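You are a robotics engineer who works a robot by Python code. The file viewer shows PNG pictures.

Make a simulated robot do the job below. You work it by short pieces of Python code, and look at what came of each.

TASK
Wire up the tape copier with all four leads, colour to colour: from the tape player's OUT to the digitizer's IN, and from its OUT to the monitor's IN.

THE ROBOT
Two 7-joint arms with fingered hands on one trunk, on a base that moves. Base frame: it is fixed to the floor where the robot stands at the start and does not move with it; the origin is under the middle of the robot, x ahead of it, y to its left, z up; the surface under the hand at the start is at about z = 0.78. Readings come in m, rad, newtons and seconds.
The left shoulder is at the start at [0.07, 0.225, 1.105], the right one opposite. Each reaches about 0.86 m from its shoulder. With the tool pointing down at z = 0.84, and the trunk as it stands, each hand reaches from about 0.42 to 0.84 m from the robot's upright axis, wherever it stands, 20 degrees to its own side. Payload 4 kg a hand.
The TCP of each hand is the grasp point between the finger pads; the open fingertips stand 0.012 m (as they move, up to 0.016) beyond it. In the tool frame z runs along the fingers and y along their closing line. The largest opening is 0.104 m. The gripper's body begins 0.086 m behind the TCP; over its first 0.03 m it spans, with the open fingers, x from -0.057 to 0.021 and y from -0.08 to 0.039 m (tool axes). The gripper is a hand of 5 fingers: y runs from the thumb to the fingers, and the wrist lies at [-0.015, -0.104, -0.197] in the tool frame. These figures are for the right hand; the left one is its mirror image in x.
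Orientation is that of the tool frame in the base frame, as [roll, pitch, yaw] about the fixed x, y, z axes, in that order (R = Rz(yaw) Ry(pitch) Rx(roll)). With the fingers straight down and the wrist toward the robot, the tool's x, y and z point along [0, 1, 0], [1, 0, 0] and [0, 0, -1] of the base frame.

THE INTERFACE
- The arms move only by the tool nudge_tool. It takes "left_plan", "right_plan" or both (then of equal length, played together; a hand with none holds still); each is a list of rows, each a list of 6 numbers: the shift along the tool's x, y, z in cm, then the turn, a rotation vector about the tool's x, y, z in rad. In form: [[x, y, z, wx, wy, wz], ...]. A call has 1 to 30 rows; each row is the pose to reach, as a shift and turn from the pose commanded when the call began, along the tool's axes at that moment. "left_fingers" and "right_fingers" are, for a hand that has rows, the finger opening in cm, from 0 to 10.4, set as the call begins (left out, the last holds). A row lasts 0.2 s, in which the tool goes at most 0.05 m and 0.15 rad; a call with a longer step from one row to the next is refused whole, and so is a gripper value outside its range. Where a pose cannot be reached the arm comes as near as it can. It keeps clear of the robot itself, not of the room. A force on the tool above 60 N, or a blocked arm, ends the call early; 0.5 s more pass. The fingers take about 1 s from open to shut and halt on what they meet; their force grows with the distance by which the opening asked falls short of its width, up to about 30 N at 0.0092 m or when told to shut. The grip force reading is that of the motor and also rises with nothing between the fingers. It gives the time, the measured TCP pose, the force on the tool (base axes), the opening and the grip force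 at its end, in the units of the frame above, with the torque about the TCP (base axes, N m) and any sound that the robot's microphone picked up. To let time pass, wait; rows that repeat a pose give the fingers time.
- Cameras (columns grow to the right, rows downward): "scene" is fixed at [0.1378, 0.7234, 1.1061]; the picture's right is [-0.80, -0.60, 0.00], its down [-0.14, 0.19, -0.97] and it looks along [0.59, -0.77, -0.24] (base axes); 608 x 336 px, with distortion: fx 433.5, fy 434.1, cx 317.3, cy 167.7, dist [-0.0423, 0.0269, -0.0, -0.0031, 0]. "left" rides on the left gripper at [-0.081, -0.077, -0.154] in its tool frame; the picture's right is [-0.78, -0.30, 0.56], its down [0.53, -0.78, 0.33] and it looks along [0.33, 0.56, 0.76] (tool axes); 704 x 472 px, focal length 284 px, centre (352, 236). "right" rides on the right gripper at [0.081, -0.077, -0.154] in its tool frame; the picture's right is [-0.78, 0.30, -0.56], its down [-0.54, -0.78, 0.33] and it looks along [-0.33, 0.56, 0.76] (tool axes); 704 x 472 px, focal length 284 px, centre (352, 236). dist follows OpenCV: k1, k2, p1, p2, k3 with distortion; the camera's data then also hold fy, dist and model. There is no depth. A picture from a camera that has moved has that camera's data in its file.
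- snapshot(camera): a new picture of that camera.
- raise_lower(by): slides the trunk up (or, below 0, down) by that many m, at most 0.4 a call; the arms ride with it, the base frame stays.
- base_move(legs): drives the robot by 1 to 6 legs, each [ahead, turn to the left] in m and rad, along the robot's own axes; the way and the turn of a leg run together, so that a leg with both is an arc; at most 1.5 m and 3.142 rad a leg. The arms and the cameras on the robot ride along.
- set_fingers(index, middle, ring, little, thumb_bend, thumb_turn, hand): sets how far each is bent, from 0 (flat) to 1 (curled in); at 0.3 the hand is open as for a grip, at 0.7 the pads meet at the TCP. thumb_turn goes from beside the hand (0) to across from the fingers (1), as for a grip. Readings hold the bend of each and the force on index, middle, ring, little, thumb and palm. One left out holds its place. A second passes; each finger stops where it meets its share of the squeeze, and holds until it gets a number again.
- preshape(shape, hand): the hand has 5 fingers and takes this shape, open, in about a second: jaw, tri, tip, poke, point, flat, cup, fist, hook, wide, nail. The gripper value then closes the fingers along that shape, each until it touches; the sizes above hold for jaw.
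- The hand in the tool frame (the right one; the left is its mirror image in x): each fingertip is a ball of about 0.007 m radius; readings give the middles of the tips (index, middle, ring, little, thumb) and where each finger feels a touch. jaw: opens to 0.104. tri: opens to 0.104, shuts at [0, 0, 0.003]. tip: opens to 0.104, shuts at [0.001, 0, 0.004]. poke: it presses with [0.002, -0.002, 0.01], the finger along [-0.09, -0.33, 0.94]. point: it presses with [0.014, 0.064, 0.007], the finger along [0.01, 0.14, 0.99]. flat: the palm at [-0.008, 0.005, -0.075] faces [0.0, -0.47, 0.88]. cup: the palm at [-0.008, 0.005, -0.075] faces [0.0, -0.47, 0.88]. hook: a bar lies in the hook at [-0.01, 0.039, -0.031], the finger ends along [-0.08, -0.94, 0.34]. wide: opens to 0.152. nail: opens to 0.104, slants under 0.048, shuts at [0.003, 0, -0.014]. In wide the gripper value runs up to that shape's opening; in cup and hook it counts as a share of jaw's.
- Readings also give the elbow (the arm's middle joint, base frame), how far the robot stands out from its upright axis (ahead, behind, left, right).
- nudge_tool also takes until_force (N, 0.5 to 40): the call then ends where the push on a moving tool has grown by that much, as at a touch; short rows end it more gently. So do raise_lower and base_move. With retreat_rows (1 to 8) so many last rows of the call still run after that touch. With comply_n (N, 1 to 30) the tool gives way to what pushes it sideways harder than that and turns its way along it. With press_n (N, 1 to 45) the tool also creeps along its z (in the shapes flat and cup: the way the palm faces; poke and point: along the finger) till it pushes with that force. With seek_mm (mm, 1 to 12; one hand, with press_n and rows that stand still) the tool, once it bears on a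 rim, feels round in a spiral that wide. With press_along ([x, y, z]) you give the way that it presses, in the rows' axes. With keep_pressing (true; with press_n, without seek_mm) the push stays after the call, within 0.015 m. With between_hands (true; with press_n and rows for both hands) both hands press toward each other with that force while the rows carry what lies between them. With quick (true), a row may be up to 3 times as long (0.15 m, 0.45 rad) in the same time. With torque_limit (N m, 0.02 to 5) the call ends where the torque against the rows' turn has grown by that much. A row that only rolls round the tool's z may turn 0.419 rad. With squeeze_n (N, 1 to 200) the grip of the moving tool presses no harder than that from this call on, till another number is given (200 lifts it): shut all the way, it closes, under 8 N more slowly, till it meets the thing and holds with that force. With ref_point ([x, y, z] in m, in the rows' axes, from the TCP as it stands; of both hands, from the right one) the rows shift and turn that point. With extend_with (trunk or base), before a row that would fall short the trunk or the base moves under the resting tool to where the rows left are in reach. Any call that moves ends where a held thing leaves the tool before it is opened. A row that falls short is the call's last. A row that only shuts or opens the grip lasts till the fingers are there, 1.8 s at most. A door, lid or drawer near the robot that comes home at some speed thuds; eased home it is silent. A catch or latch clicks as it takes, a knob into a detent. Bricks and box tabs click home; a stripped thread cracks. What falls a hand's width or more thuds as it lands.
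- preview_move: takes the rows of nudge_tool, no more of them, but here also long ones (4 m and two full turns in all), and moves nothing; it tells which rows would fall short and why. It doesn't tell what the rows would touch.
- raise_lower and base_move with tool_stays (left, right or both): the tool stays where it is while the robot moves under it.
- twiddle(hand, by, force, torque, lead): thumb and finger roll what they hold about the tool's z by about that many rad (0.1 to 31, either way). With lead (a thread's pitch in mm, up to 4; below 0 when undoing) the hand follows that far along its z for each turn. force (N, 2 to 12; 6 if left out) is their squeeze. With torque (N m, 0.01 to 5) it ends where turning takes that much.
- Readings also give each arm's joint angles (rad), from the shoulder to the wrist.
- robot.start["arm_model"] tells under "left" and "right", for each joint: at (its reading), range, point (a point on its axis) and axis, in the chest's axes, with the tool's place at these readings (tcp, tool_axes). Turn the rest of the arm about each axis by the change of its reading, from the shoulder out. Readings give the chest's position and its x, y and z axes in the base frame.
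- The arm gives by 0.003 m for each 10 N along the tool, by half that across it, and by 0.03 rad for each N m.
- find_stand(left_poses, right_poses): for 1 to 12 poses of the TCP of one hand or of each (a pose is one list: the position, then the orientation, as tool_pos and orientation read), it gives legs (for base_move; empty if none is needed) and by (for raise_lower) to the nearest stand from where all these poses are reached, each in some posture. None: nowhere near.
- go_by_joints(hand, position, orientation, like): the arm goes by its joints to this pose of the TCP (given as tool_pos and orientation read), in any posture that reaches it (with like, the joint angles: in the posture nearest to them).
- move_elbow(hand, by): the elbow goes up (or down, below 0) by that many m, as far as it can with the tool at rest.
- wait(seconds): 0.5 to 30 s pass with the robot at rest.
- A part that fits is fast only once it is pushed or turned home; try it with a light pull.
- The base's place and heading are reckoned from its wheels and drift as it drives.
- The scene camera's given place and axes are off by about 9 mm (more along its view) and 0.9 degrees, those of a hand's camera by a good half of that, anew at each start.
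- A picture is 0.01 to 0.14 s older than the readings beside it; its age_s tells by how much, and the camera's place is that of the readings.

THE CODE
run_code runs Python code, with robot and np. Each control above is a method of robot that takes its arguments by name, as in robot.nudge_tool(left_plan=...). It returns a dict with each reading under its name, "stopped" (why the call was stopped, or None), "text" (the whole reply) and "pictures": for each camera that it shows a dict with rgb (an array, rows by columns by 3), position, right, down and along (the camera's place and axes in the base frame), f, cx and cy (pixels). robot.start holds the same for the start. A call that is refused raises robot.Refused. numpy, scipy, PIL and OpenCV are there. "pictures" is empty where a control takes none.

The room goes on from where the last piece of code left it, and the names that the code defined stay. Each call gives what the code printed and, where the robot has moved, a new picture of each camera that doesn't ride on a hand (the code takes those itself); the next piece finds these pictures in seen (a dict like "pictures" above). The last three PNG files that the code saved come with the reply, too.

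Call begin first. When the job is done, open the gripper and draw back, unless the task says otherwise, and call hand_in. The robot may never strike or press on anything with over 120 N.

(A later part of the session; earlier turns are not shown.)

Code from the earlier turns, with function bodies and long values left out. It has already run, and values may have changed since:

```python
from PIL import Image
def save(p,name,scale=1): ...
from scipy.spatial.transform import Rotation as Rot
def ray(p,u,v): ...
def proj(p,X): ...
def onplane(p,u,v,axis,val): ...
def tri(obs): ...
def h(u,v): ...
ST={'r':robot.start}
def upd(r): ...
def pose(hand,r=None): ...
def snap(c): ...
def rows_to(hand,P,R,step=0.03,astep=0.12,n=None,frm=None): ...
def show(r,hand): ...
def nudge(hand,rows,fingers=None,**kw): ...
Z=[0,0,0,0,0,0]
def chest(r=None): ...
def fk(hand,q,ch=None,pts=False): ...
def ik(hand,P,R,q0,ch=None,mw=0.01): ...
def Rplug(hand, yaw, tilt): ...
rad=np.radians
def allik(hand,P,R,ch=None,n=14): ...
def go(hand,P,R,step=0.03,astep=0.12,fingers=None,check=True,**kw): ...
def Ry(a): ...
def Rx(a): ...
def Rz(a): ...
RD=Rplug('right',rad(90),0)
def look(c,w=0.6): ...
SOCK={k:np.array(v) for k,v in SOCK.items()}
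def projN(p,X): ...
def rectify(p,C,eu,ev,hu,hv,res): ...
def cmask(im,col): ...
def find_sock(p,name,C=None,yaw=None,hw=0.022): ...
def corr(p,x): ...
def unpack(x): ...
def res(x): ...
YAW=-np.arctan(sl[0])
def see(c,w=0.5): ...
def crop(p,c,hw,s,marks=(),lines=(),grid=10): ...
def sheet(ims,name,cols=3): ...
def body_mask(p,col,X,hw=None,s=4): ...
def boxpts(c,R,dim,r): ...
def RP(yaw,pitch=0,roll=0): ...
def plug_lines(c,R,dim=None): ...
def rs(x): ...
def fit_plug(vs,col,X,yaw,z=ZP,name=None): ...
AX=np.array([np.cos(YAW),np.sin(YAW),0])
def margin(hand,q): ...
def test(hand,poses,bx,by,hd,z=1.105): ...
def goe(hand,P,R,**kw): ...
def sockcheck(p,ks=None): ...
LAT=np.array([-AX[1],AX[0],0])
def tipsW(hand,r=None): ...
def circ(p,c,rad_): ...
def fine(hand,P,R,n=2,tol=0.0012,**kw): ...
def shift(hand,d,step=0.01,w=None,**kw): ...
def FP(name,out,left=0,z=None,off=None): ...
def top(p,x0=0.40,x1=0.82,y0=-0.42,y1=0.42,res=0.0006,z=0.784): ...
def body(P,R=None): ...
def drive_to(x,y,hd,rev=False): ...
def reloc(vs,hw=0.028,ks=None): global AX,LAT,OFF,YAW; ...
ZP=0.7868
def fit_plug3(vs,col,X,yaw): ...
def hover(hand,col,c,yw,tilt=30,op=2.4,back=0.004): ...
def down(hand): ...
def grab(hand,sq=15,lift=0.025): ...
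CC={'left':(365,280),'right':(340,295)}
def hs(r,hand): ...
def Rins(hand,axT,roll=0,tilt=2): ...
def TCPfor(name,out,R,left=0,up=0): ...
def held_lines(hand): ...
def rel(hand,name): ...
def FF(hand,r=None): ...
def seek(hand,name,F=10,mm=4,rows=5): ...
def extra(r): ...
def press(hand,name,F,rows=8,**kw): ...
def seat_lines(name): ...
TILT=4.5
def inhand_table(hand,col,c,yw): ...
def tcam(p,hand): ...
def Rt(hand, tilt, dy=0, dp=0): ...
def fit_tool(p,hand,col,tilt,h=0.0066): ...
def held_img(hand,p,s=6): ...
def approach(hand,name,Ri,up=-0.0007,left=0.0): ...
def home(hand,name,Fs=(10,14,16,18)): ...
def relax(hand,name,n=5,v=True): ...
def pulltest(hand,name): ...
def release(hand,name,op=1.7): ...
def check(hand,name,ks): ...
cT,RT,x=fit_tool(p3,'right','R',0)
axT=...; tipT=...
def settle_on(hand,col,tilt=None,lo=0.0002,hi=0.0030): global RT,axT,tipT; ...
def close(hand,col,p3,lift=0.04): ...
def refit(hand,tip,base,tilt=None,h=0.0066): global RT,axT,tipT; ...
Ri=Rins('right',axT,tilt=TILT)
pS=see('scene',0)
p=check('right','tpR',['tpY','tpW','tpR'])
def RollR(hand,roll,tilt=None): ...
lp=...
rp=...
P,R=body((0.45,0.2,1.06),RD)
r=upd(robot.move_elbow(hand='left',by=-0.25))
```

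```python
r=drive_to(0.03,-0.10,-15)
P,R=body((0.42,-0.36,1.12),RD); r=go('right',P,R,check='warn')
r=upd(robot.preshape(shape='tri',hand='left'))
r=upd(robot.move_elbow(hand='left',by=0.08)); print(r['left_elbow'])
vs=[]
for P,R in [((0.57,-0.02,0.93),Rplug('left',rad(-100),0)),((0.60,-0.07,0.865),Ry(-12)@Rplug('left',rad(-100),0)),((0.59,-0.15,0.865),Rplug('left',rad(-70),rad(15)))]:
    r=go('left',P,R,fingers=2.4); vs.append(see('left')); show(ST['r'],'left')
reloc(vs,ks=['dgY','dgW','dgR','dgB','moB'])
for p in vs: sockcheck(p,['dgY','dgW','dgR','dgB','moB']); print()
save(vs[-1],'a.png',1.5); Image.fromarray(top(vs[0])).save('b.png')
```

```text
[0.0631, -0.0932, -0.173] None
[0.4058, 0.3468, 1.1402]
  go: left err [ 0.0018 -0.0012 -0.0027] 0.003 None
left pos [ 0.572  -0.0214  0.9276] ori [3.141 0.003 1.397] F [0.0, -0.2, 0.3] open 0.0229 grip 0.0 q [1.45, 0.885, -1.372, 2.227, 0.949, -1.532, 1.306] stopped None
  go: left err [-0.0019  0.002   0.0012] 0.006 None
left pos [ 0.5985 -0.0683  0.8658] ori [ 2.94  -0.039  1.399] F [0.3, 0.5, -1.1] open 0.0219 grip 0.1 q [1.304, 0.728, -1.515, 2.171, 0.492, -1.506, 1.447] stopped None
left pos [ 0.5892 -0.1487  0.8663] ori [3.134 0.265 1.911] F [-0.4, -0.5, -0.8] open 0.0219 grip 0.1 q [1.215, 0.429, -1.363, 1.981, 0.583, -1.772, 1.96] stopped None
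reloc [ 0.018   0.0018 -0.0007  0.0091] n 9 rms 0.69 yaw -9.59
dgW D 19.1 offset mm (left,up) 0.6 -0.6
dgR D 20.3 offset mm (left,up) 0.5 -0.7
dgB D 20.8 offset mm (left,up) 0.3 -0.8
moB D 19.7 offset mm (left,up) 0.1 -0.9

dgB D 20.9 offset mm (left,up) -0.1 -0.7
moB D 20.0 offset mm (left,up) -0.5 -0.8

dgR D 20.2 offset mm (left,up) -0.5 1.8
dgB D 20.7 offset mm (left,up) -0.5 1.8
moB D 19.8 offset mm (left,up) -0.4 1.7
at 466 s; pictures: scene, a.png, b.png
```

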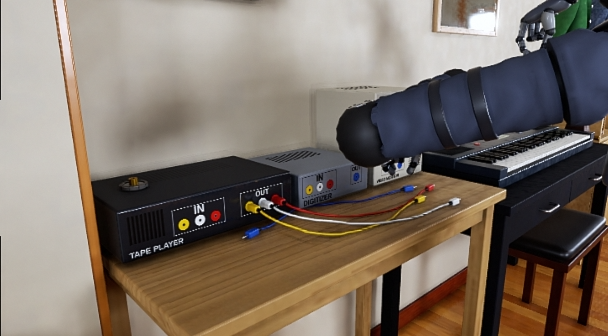

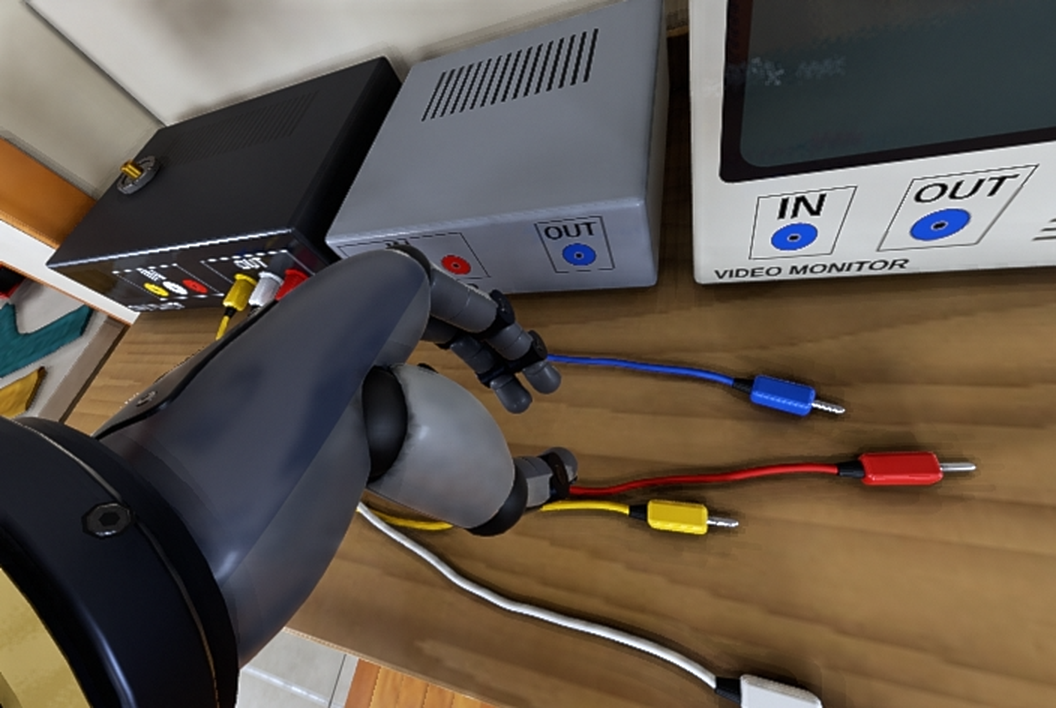

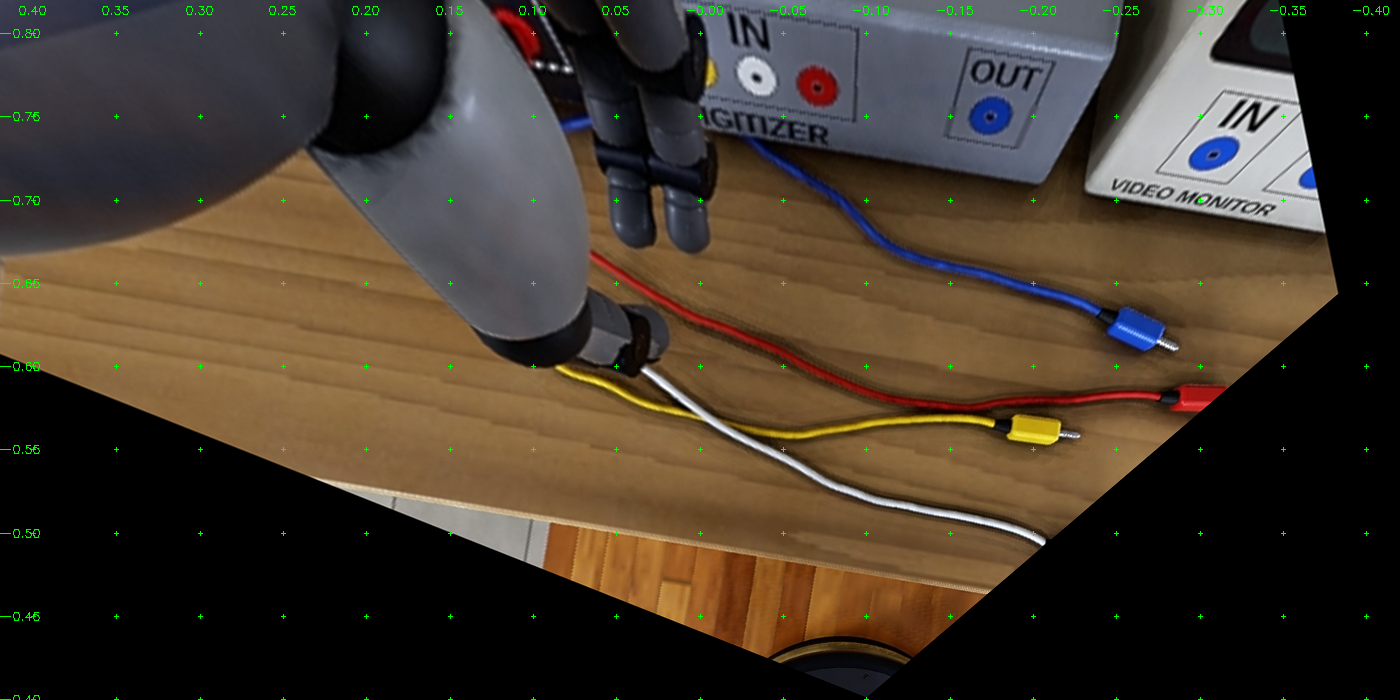

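```python
c,yw,e=fit_plug([vs[2]],'B',(0.622,-0.262),rad(-117),z=ZP); print(c,np.degrees(yw),e)
hy=rad(-111); R=Rplug('left',hy,rad(2)); G=c.copy()
go('left',G+[0,0,0.05],R,step=0.015)
go('left',G+[0,0,0.024],R,step=0.012); upd(robot.wait(seconds=.5)); print(fine('left',G+[0,0,0.022],R))
p3,ok=settle_on('left','B',tilt=2,lo=-0.002,hi=0.002)
T=np.array(ST['r']['left_fingertips']); q=tcam(p3,'left')
Image.fromarray(crop(q,CC['left'],50,8,lines=circ(q,T[0],.007)+circ(q,T[1],.007)+circ(q,T[4],.007)+plug_lines(tipT-RT[:,0]*.028,RT))).save('a.png')
```

```text
[ 0.6226 -0.2603  0.7868] -114.76358238216586 0.3651805490462807
[-0.0004 -0.0007 -0.0003]
z [0.622, -0.2595, 0.7909] touch None ff [0.1, 0.3, 0.1, 0.0, 0.4, 0.1] F [-0.15, 0.39, 0.68]
  plug ahead/left mm [ 0.3 -0.9] yaw -2.2 fit 0.39
F [0.02, 0.04, 0.38] open 0.024 grip 0.0 ff [0.1, 0.2, 0.1, 0.0, 0.3, 0.0] tips [[-0.0075, 0.0183, 0.0043], [0.0082, 0.0188, 0.0039], [0.0003, -0.02, 0.003]] touch [[-0.0032, -0.0237, 0.0124]] stop  []
at 476 s; pictures: scene, a.png
```

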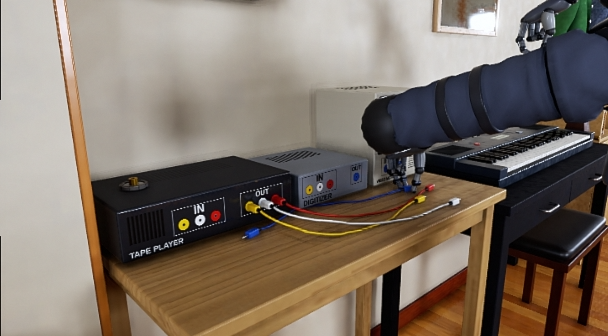

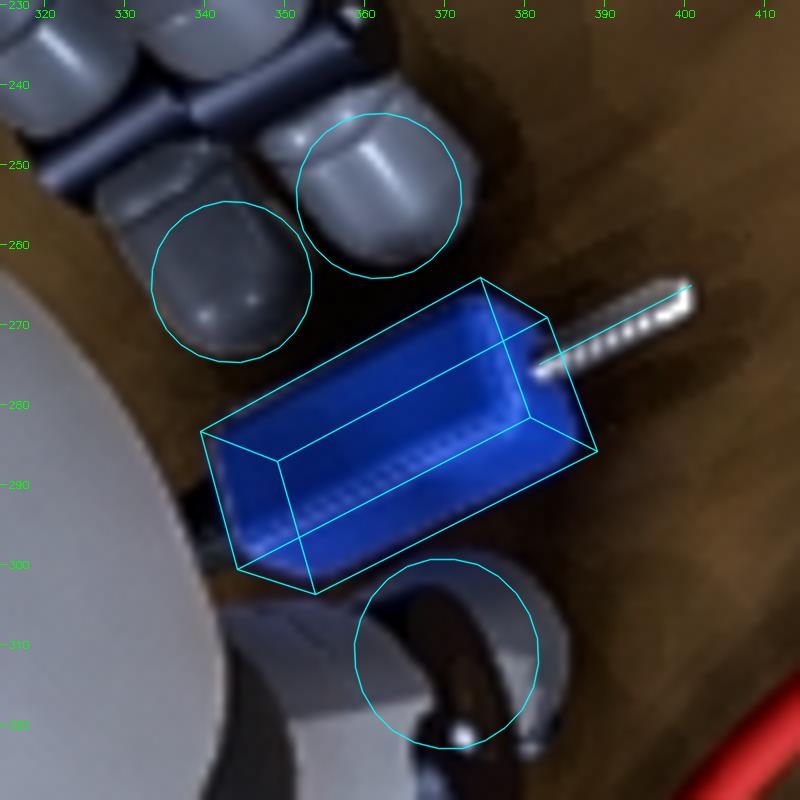

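```python
close('left','B',p3,lift=0.012)
P,R=pose('left')
r=go('left',P+[-0.012,-0.04,0],Rplug('left',rad(-103),rad(2)),step=0.004,until_force=3); hs(r,'left')
Image.fromarray(top(see('scene'))).save('c.png')
```

```text
F [-0.1, 0.08, 1.07] open 0.0064 grip 6.2 ff [4.1, 3.3, 0.0, 0.0, 9.3, 0.0] tips [[-0.009, 0.009, 0.0034], [0.0097, 0.0109, 0.0046], [0.0011, -0.0128, 0.0032]] touch [[-0.0088, 0.005, 0.0039], [0.0091, 0.0061, 0.0035], [-0.0007, -0.0096, 0.0056]] stop  []
F [0.32, 0.64, 2.53] open 0.0062 grip 15.6 ff [9.6, 7.0, 0.1, 0.1, 17.2, 0.0] tips [[-0.01, 0.0091, 0.0044], [0.0097, 0.0109, 0.0046], [0.0001, -0.0129, 0.0027]] touch [[-0.0084, 0.0052, 0.005], [0.0086, 0.0057, 0.0036], [0.0002, -0.0088, 0.0043]] stop  []
F [0.4, -0.6, -0.2] open 0.0069 grip 15.7 ff [9.2, 6.7, 0.0, 0.0, 15.9, 0.0] tips [[-0.0092, 0.0085, 0.0041], [0.0097, 0.0109, 0.0046], [0.0001, -0.0129, 0.0027]] touch [[-0.0091, 0.0041, 0.0039], [0.0087, 0.0058, 0.0038], [-0.0005, -0.0085, 0.0026]] stop  []
F [-0.9, 0.2, 0.9] open 0.007 grip 16.1 ff [9.3, 6.6, 0.0, 0.0, 16.1, 0.0] tips [[-0.0092, 0.0085, 0.0041], [0.0092, 0.01, 0.0042], [0.0001, -0.0129, 0.0027]] touch [[-0.0082, 0.0039, 0.0048], [0.0086, 0.0062, 0.0035], [-0.0002, -0.0076, 0.002]] stop  []
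at 484 s; pictures: scene, b.png, c.png
```

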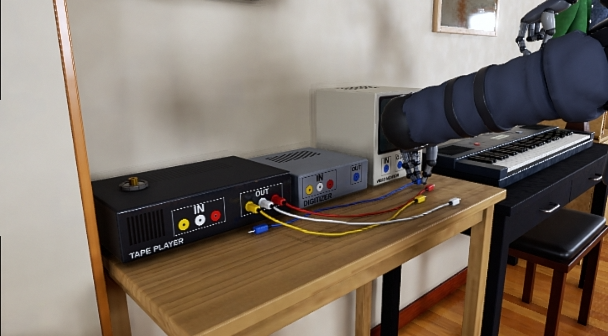

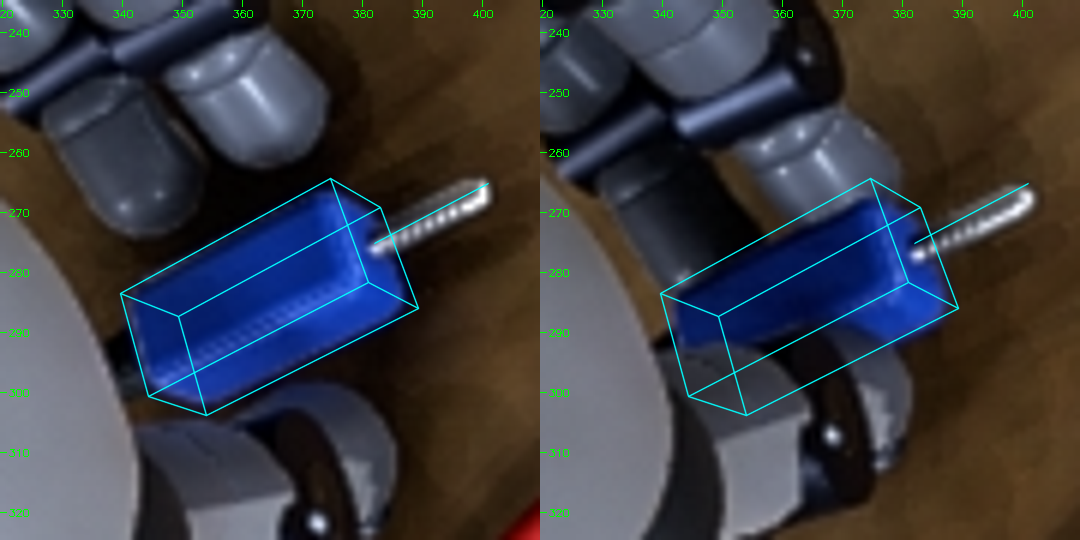

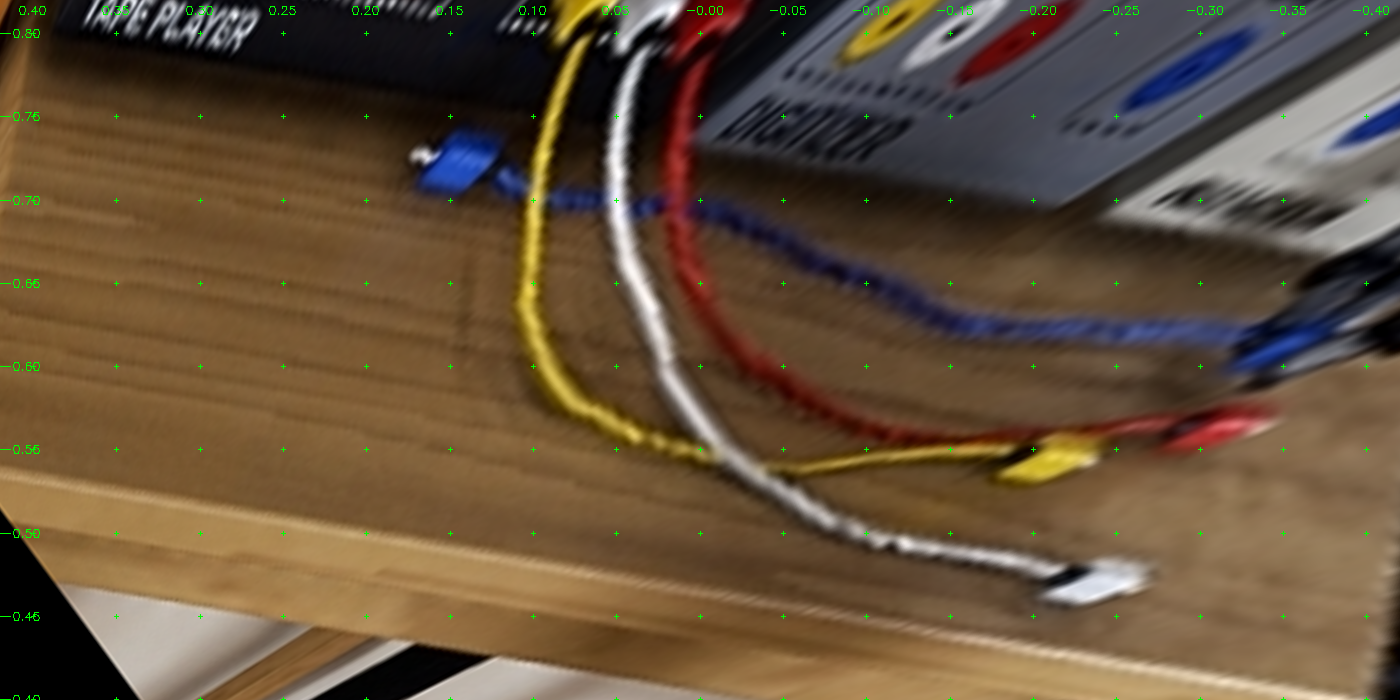

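```python
Gp=FP('moB',0.064,-0.10,0.803); print(Gp)
r=go('left',Gp,Rplug('left',rad(-100),rad(2)),step=0.006,until_force=3); hs(r,'left'); show(r,'left')
r=shift('left',[0,0,-0.02],step=0.0015,until_force=2.5); hs(r,'left'); print(r['left_tool_pos'])
r=nudge('left',[Z]*4,fingers=2.2); hs(r,'left')
r=shift('left',[0,0,0.03],step=0.006)
r=shift('left',[-0.03,0.04,0.03],step=0.012)
c,yw,p1,p2=hover('left','R',(0.58,-0.298),rad(-93),tilt=TILT,op=2.4,back=0.0)
Image.fromarray(top(p1)).save('c.png')
```

```text
[ 0.6145 -0.3648  0.803 ]
F [0.2, 0.0, 0.2] open 0.0069 grip 16.0 ff [8.9, 7.4, 0.1, 0.1, 16.2, 0.0] tips [[-0.0075, 0.0091, 0.0038], [0.0093, 0.0107, 0.0044], [0.0001, -0.0121, 0.003]] touch [[-0.008, 0.0044, 0.0039], [0.009, 0.0062, 0.0034], [-0.0003, -0.008, 0.0029]] stop  []
left pos [ 0.6154 -0.3654  0.8035] ori [-3.14   0.032  1.399] F [0.2, 0.0, 0.2] open 0.0069 grip 16.0 q [1.269, -0.206, -1.492, 1.068, 0.627, -1.346, 1.354] stopped None
F [0.1, -1.1, 0.9] open 0.006 grip 16.1 ff [8.6, 8.8, 0.1, 0.0, 16.7, 0.0] tips [[-0.0075, 0.0091, 0.0038], [0.0087, 0.0107, 0.0041], [0.0008, -0.0118, 0.0025]] touch [[-0.0081, 0.0053, 0.0039], [0.0093, 0.0069, 0.0047], [0.0004, -0.0069, 0.003]] stop stopped in row 10 (left hand): the force on the tool changed []
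[0.6155, -0.3654, 0.793]
F [-0.05, -0.11, 0.28] open 0.0229 grip 0.0 ff [0.0, 0.1, 0.0, 0.0, 0.0, 0.0] tips [[-0.0091, 0.0182, 0.004], [0.0097, 0.0176, 0.0039], [0.0003, -0.0192, 0.0028]] touch [] stop  []
fit [ 0.5793 -0.2985  0.7868] -91.4 0.3
fine [0.0006 0.0002 0.0001]
left pos [ 0.58   -0.2963  0.8089] ori [3.135 0.08  1.551] F [-0.7, -0.3, -0.3] open 0.0238 grip 0.0 q [1.272, 0.014, -1.541, 1.491, 0.614, -1.541, 1.663] stopped None
elbow [0.4798, 0.0475, 1.0121]
at 499 s; pictures: scene, a.png, c.png
```

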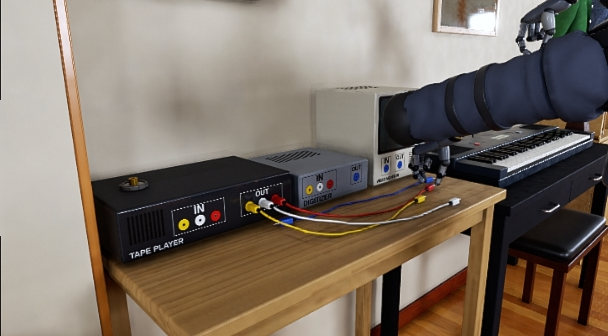

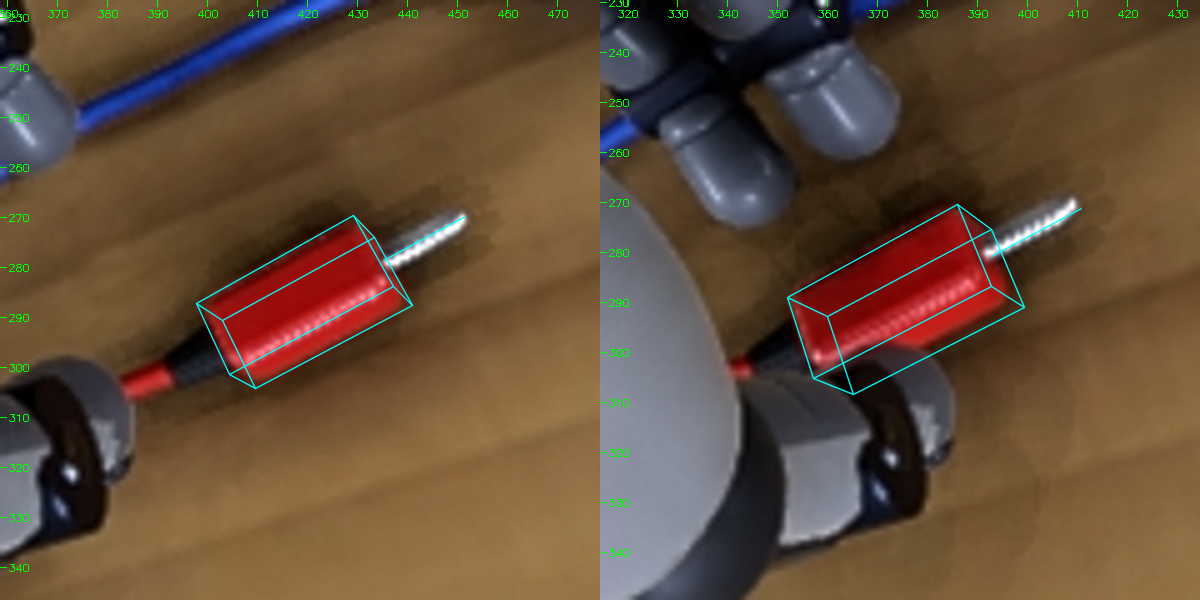

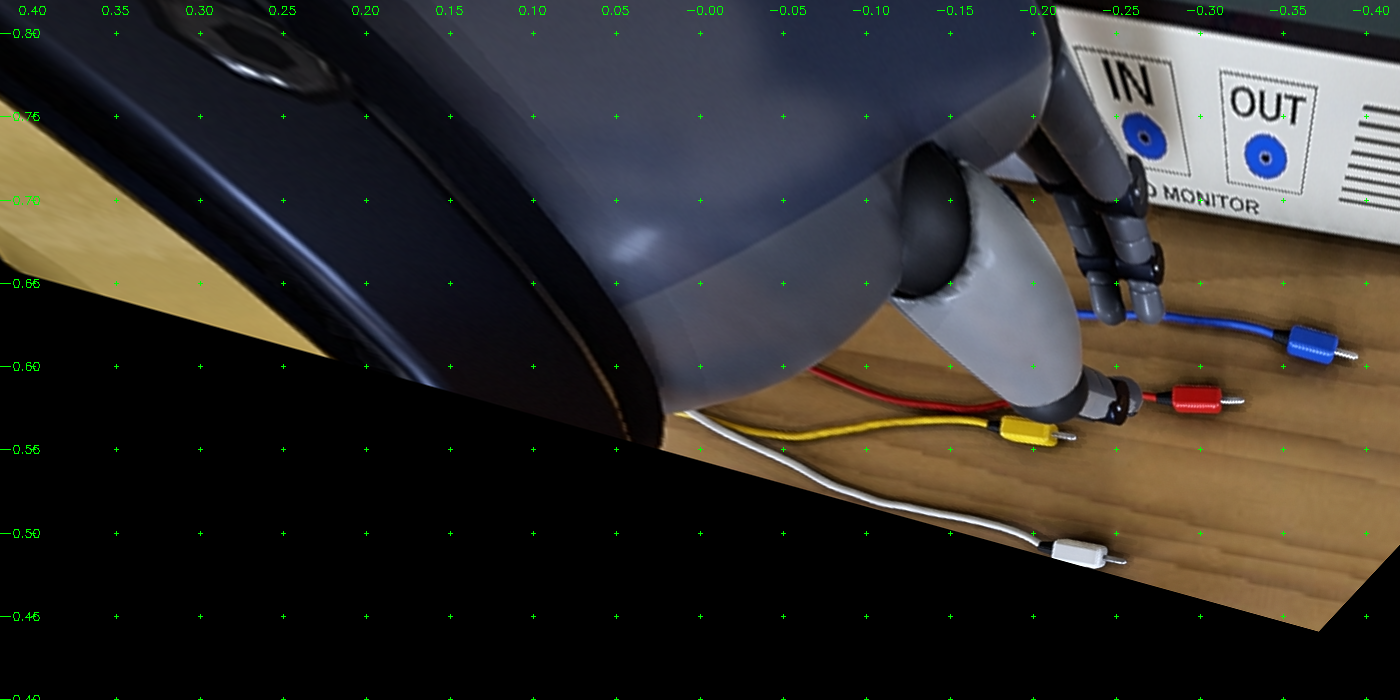

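```python
p3,ok=settle_on('left','R')
if ok: close('left','R',p3)
```

```text
z [0.5796, -0.2965, 0.7937] touch [None, [0.0124, 0.0168, 0.0115], None, None, None] ff [0.2, 1.9, 0.0, 0.1, 0.0, 0.0] F [-0.14, -0.02, 1.36]
  plug ahead/left mm [0.5 0.4] yaw 1.2 fit 0.38
F [-0.22, -0.62, 1.0] open 0.0251 grip 0.0 ff [0.0, 0.4, 0.0, 0.1, 0.1, 0.1] tips [[-0.0097, 0.0185, 0.0043], [0.0092, 0.0203, 0.003], [0.0001, -0.0199, 0.0027]] touch [[0.0131, 0.018, 0.013]] stop  []
F [0.33, -0.18, 1.23] open 0.0091 grip 6.0 ff [3.0, 3.8, 0.0, 0.0, 6.3, 0.0] tips [[-0.0088, 0.0118, 0.0038], [0.0094, 0.0115, 0.0051], [-0.0002, -0.0123, 0.0024]] touch [[-0.0092, 0.006, 0.0038], [0.0087, 0.0063, 0.0048], [-0.0006, -0.0074, 0.0029]] stop  []
F [0.13, 0.15, 0.78] open 0.0087 grip 16.4 ff [6.9, 8.0, 0.0, 0.1, 14.6, 0.0] tips [[-0.009, 0.0111, 0.0039], [0.0078, 0.0112, 0.0042], [-0.0005, -0.0098, 0.0029]] touch [[-0.0088, 0.0069, 0.0027], [0.0078, 0.0076, 0.0034], [0.001, -0.0055, 0.0024]] stop  []
F [-0.5, 0.1, 0.3] open 0.008 grip 16.2 ff [7.0, 7.4, 0.0, 0.0, 14.5, 0.0] tips [[-0.0086, 0.0111, 0.0036], [0.0099, 0.0105, 0.0039], [-0.0005, -0.0098, 0.0029]] touch [[-0.0091, 0.0072, 0.0033], [0.0104, 0.006, 0.0039], [0.0007, -0.0057, 0.0032]] stop  []
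at 509 s; pictures: scene, b.png
```

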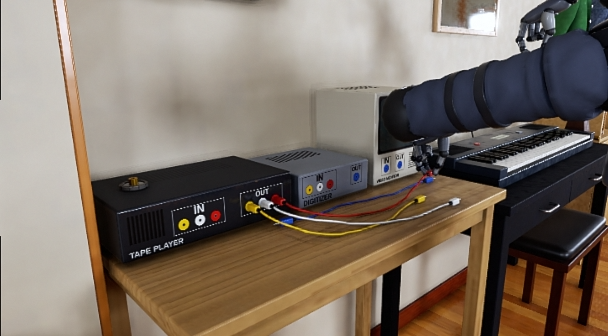

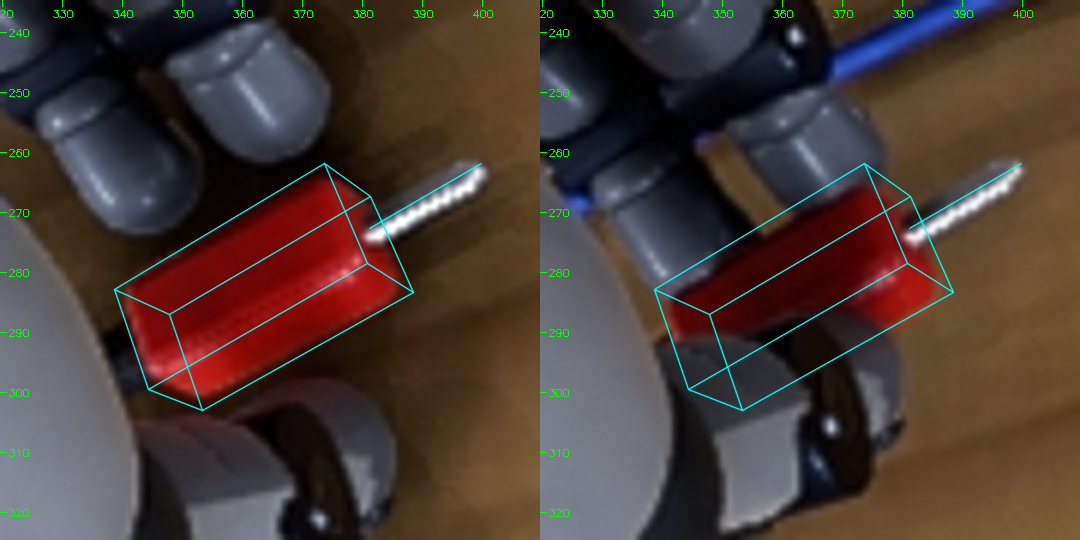

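```python
def mon_clear(hand,P,R):
    sx=1 if hand=='right' else -1
    cam=np.array([0.081*sx,-0.077,-0.154]); al=np.array([-0.33*sx,0.56,0.76])
    pts={'cam':(cam-al*0.018,0.027),'wrist':(np.array([-0.015*sx,-0.104,-0.197]),0.05),'stalk':(np.array([0.045*sx,-0.085,-0.165]),0.012),'thumb':(np.array([0.005*sx,-0.03,-0.07]),0.018)}
    out={}
    for k,(x,rr) in pts.items():
        d=(P+R@x-SOCK['moB'])@np.c_[AX,LAT,[0,0,1]]
        lo=np.array([0,-0.17,-0.05]); hi=np.array([0.2,0.056,0.2])
        out[k]=round(float(np.linalg.norm(d-np.clip(d,lo,hi))-rr),3)
    return out
def path_clear(hand,P,R):
    p0,R0=pose(hand); w=Rot.from_matrix(R0.T@R).as_rotvec()
    return min(min(mon_clear(hand,p0+(P-p0)*t,R0@Rot.from_rotvec(w*t).as_matrix()).values()) for t in np.linspace(0,1,15))
def sgo(hand,P,R,**kw):
    cl=path_clear(hand,np.array(P),R)
    if cl<0.008: raise RuntimeError(f'monitor clearance {cl}')
    return go(hand,P,R,**kw)
Ri=Rins('left',axT,roll=-6,tilt=TILT); print(mon_clear('left',TCPfor('dgR',-0.014,Ri),Ri))
r=sgo('left',FP('dgB',0.125,0.0,0.87),Rplug('left',rad(-65),rad(TILT)),step=0.01,astep=0.06); hs(r,'left')
v1=see('left')
r=sgo('left',FP('dgR',0.135,-0.01,0.855),Rplug('left',rad(-35),rad(TILT)),step=0.01,astep=0.06); hs(r,'left')
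v2=see('left')
r=sgo('left',TCPfor('dgR',0.11,Ri,up=0.008),Ri,step=0.008,astep=0.06); hs(r,'left'); show(r,'left')
v3=see('left')
KS=['dgY','dgW','dgR','dgB','moB']
for p in (v1,v2,v3): sockcheck(p,KS); print()
sheet([held_img('left',v2),held_img('left',v3)],'a.png',2); save(v3,'b.png',1.5)
```

```text
{'cam': 0.055, 'wrist': 0.035, 'stalk': 0.072, 'thumb': 0.112}
  go: left err [-0.0023 -0.0013  0.0014] 0.007 None
F [1.4, -0.5, -0.2] open 0.0078 grip 15.9 ff [7.3, 8.5, 0.1, 0.0, 15.7, 0.0] tips [[-0.0101, 0.0111, 0.0038], [0.0092, 0.0112, 0.0043], [0.0014, -0.0117, 0.0027]] touch [[-0.0099, 0.0066, 0.0034], [0.0092, 0.0073, 0.0044], [0.0007, -0.0073, 0.0031]] stop  []
F [0.2, 0.6, -0.7] open 0.007 grip 15.9 ff [7.4, 7.4, 0.1, 0.1, 14.9, 0.0] tips [[-0.0082, 0.0117, 0.0038], [0.0092, 0.0112, 0.0043], [0.0004, -0.0125, 0.0026]] touch [[-0.0078, 0.0056, 0.0042], [0.0085, 0.0054, 0.0041], [0.0, -0.0067, 0.0027]] stop  []
F [-0.5, 0.2, -0.7] open 0.007 grip 16.3 ff [7.4, 7.4, 0.0, 0.0, 14.9, 0.0] tips [[-0.0082, 0.0117, 0.0038], [0.0092, 0.0112, 0.0043], [-0.0001, -0.0109, 0.0032]] touch [[-0.0083, 0.006, 0.0034], [0.0087, 0.0054, 0.0046], [0.0006, -0.007, 0.0037]] stop  []
left pos [ 0.5909 -0.049   0.8389] ori [-3.035  0.078  2.966] F [-0.5, 0.2, -0.7] open 0.007 grip 16.3 q [1.665, 0.393, -1.876, 1.714, 1.412, -1.796, 2.897] stopped None
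dgW D 19.2 offset mm (left,up) 0.9 1.4
dgR D 20.2 offset mm (left,up) 0.8 1.5
dgB D 20.6 offset mm (left,up) 0.4 1.9
moB D 19.9 offset mm (left,up) 0.5 2.4

dgY D 19.3 offset mm (left,up) -1.1 2.4
dgW D 19.3 offset mm (left,up) -0.8 2.6
dgR D 20.2 offset mm (left,up) -0.6 2.6
dgB D 20.5 offset mm (left,up) 0.2 2.9

dgY D 19.6 offset mm (left,up) -1.0 2.2
dgW D 19.2 offset mm (left,up) -0.5 2.2
dgR D 20.2 offset mm (left,up) -0.1 2.3
at 519 s; pictures: scene, a.png, b.png
```

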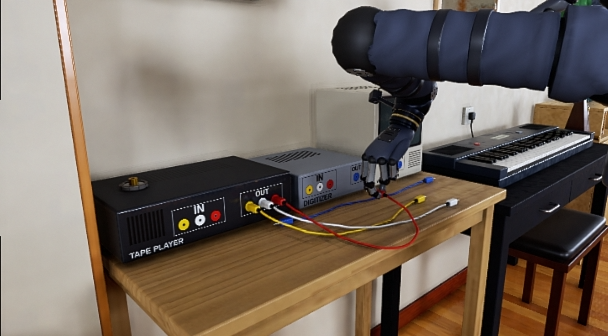

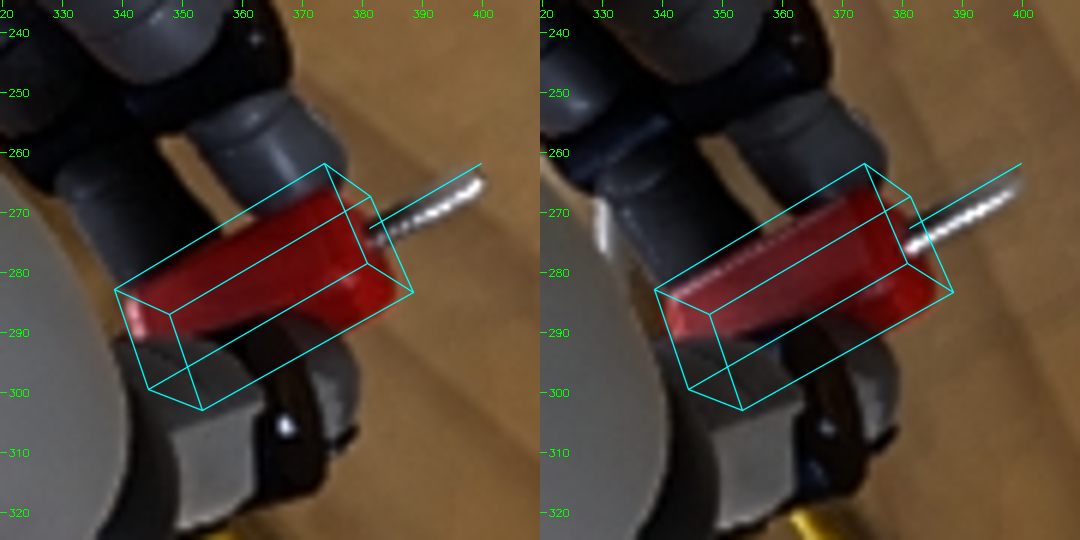

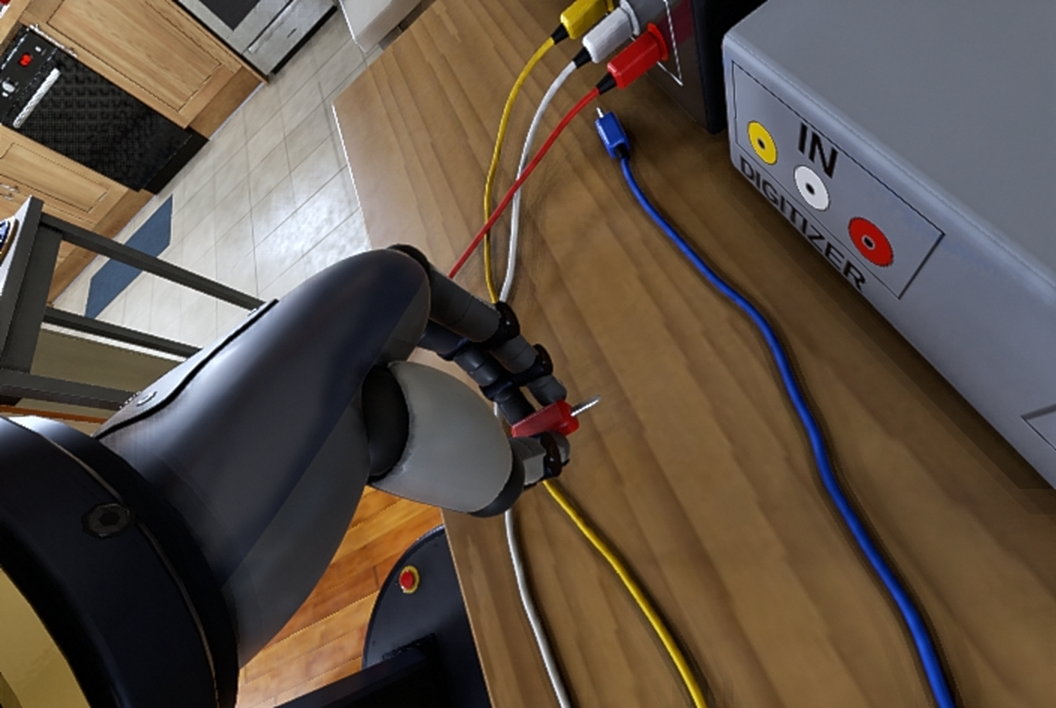

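```python
vs+= [v1,v2,v3]
reloc(vs,ks=KS); print(SOCK['dgR'])
for k in SOCK: SOCK[k][2]=0.8245
refit('left',(400,264),(381.3,274.5))
Ri=Rins('left',axT,roll=-4,tilt=TILT)
sgo('left',TCPfor('dgR',0.04,Ri,up=0.003),Ri,step=0.006,until_force=5)
approach('left','dgR',Ri,up=-0.0003,left=0.0)
r=nudge('left',[Z]*2,squeeze_n=20)
r=press('left','dgR',7,rows=8)
if rel('left','dgR')[0]>5.5:
    ok=home('left','dgR',(12,16,18)); print(ok)
pS=see('scene',0); Image.fromarray(crop(pS,projN(pS,SOCK['dgR']-[0.018,0,0]),30,12)).save('a.png')
```

```text
reloc [0.0183 0.002  0.0001 0.0082] n 20 rms 0.73 yaw -9.64
[ 0.7299 -0.0721  0.8252]
refit [ 0.1 -0.4] -0.1 [ 0.07  0.05 -0.1  -0.11 -0.21] [-0.0275 -0.0005  0.0088]
  go: left err [ 0.0013 -0.0006 -0.0032] 0.007 None
approach [array([-11.1,  -1. ,  -0.2]), array([-7.7,  0.2, -1.2]), array([-7.5,  0.6,  0.1])] [ 0.2 -0.4  0. ]
touch [ 3.9  1.7 -0.9] [-0.4 -0.3 -0.5] True []
F [-0.43, -0.27, -0.49] open 0.0073 grip 15.8 ff [6.0, 8.4, 0.1, 0.1, 15.7, 0.0] tips [[-0.0099, 0.0114, 0.0046], [0.0087, 0.0098, 0.0038], [-0.0001, -0.0126, 0.0027]] touch [[-0.0093, 0.0061, 0.004], [0.0079, 0.0058, 0.0041], [-0.0004, -0.0064, 0.003]] stop  []
press 7 [ 9.5  2.1 -0.9] [-3.  -0.2 -0.5] T [-0.03, 0.04, 0.02] []
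F [-3.03, 0.3, -0.54] open 0.0071 grip 19.9 ff [8.7, 10.5, 0.0, 0.0, 19.4, 0.1] tips [[-0.0091, 0.0117, 0.0042], [0.0101, 0.0111, 0.003], [0.0018, -0.0118, 0.0026]] touch [[-0.009, 0.0062, 0.0036], [0.0099, 0.0073, 0.0043], [0.0009, -0.0066, 0.0035]] stop  []
press 12 [10.4  2.5 -0.1] [-8.9  0.4 -0.2] T [0.02, 0.02, 0.03] []
F [-8.67, 1.83, -0.24] open 0.0072 grip 19.9 ff [10.8, 9.9, 0.1, 0.1, 18.8, 0.0] tips [[-0.0072, 0.0109, 0.0034], [0.0101, 0.0111, 0.003], [0.0018, -0.0118, 0.0026]] touch [[-0.0079, 0.0059, 0.0042], [0.0107, 0.0069, 0.0038], [0.0013, -0.0068, 0.0033]] stop  []
press 16 [14.6  2.1 -0.3] [-13.2   0.4  -0.3] T [-0.01, -0.09, 0.2] []
F [-12.92, 2.61, -0.29] open 0.0067 grip 20.3 ff [15.9, 9.2, 0.1, 0.0, 18.2, 0.0] tips [[-0.0072, 0.0109, 0.0034], [0.0092, 0.0114, 0.0039], [0.0006, -0.0122, 0.0029]] touch [[-0.0084, 0.0058, 0.0033], [0.0084, 0.0062, 0.004], [0.0005, -0.007, 0.0028]] stop  []
press 18 [15.4  2.1 -0.2] [-17.1   0.6  -1.1] T [-0.06, -0.17, 0.33] []
F [-16.74, 3.43, -1.12] open 0.0075 grip 20.2 ff [21.6, 10.2, 0.0, 0.0, 19.6, 0.0] tips [[-0.0072, 0.0109, 0.0034], [0.0105, 0.0111, 0.0039], [0.0007, -0.0115, 0.0025]] touch [[-0.0077, 0.0077, 0.0038], [0.0104, 0.0075, 0.0047], [0.0014, -0.0068, 0.0027]] stop  []
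False
at 542 s; pictures: scene, a.png
```

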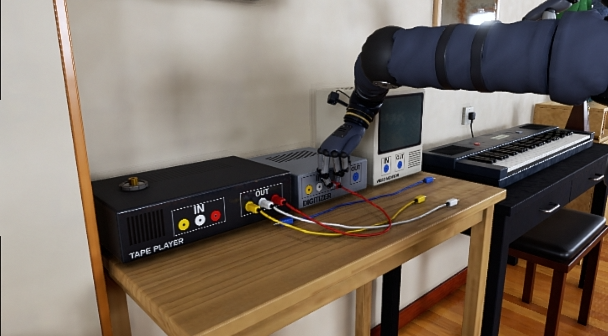

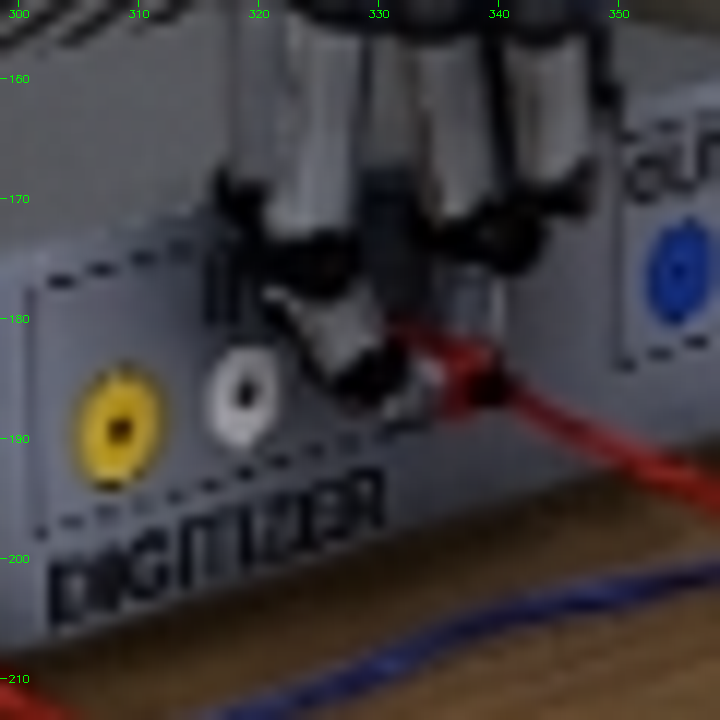

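```python
def regrip(hand,name,tilt=14,back=0.003,h=0.005,roll=0,op=1.9):
    global tipT,axT,RT
    relax(hand,name,n=4)
    P,R=pose(hand); C=P+R@(tipT-axT*0.028)
    r=nudge(hand,[Z]*5,fingers=op); hs(r,hand); print(extra(r))
    R2=RollR(hand,roll,tilt); up=Rot.from_rotvec(AX*rad(roll)).apply([0,0,1.])
    P2=C-AX*back+up*h
    r=go(hand,P2,R2,step=0.002,astep=0.03,until_force=4); upd(robot.wait(seconds=.5)); hs(ST['r'],hand)
    P,R=pose(hand); print('offset',((P-P2)@np.c_[AX,LAT,[0,0,1]]*1000).round(1))
    axT=R.T@AX; tipT=R.T@(C-P)+axT*0.028; RT=R.T@RP(YAW)
    return see(hand,0)
p=regrip('left','dgR',roll=-4)
pS=see('scene',0)
sheet([held_img('left',p),crop(pS,projN(pS,SOCK['dgR']-[0.018,0,0]),27,10)],'a.png',2)
```

```text
relax [15.4  2.1 -0.2] [-18.2   1.1  -0.8]
  relax [15.3  2.3  0.2] [-8.  -1.8 -1.4]
  relax [14.8  2.3  0.2] [-3.9 -0.9 -1.3]
  relax [13.5  2.7  0.4] [-2.7 -0.6 -0. ]
F [-2.1, -0.83, 0.39] open 0.0205 grip 0.0 ff [2.1, 0.0, 0.0, 0.0, 0.1, 0.0] tips [[-0.0084, 0.0191, 0.0041], [0.0098, 0.016, 0.0038], [-0.0006, -0.0181, 0.003]] touch [[-0.0191, 0.0346, -0.0334]] stop  []
[]
  go: left err [ 0.0035 -0.0014  0.0005] 0.004 None
F [-0.05, -0.28, -0.32] open 0.0194 grip 0.1 ff [0.0, 0.0, 0.0, 0.0, 0.0, 0.1] tips [[-0.0079, 0.0175, 0.0037], [0.0098, 0.016, 0.0038], [-0.0006, -0.0181, 0.003]] touch [] stop  []
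offset [ 3.6 -0.7  0.3]
at 551 s; pictures: scene, a.png
```

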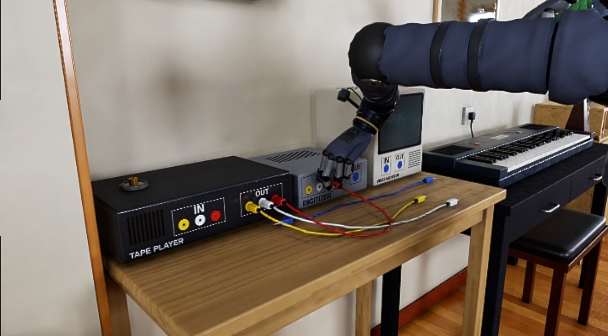

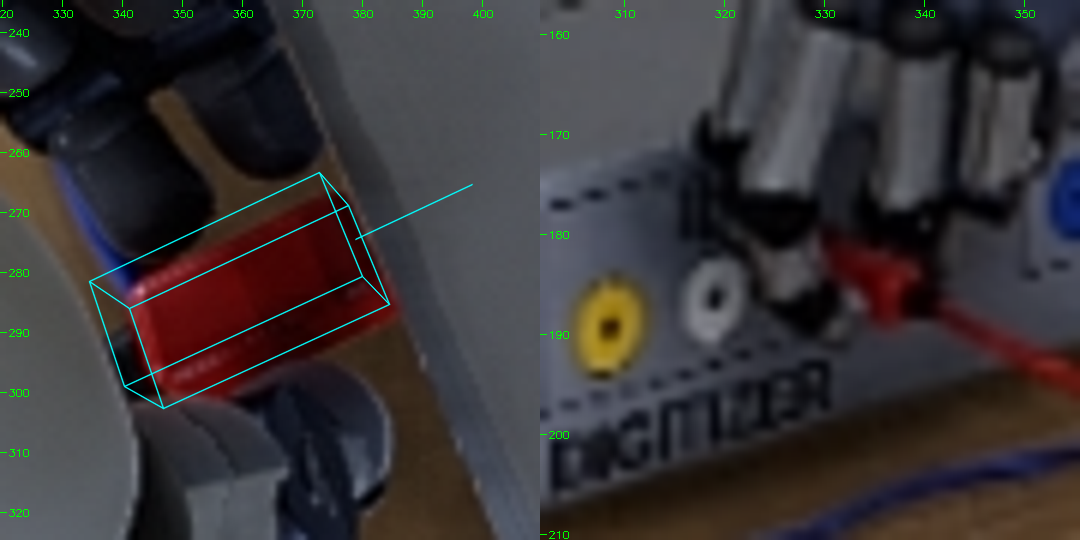

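```python
r=shift('left',-AX*0.0015-LAT*0.0005,step=0.001); p=see('left')
r=nudge('left',[Z]*5,fingers=0,squeeze_n=7); hs(r,'left')
r=nudge('left',[Z]*3,squeeze_n=19); hs(r,'left'); print(rel('left','dgR'),FF('left'))
p2=see('left')
sheet([held_img('left',p),held_img('left',p2)],'a.png',2)
ff=ST['r']['left_finger forces']
if min(ff[0],ff[1])>3: print(home('left','dgR',(10,14,17)))
```

```text
F [0.37, 0.07, 0.33] open 0.0077 grip 7.3 ff [3.1, 4.2, 0.0, 0.0, 7.1, 0.1] tips [[-0.0088, 0.0118, 0.0038], [0.0082, 0.0101, 0.005], [0.0003, -0.013, 0.0028]] touch [[-0.0088, 0.0057, 0.0042], [0.0085, 0.0061, 0.0042], [0.0005, -0.0069, 0.0026]] stop  []
F [1.1, -0.13, 0.04] open 0.0068 grip 18.5 ff [7.6, 9.4, 0.0, 0.0, 17.7, 0.1] tips [[-0.0084, 0.0115, 0.0019], [0.0084, 0.0103, 0.0045], [-0.0008, -0.0119, 0.0036]] touch [[-0.0075, 0.0068, 0.0024], [0.0074, 0.0051, 0.0045], [-0.0001, -0.0072, 0.0029]] stop  []
[10.2  3.8 -0.7] [1.1 0.1 0. ]
press 10 [13.6  3.2 -0.2] [-6.8  0.1 -0. ] T [0.02, 0.04, 0.02] ['heard: snap']
F [-6.65, 1.26, -0.02] open 0.0069 grip 18.6 ff [8.5, 11.2, 0.1, 0.0, 19.0, 0.0] tips [[-0.0085, 0.0099, 0.0029], [0.0084, 0.0103, 0.0045], [0.0012, -0.0121, 0.0026]] touch [[-0.0077, 0.0064, 0.0032], [0.0079, 0.0063, 0.0042], [0.0016, -0.0063, 0.0018]] stop  ['heard: snap']
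True
at 558 s; pictures: scene, a.png
```

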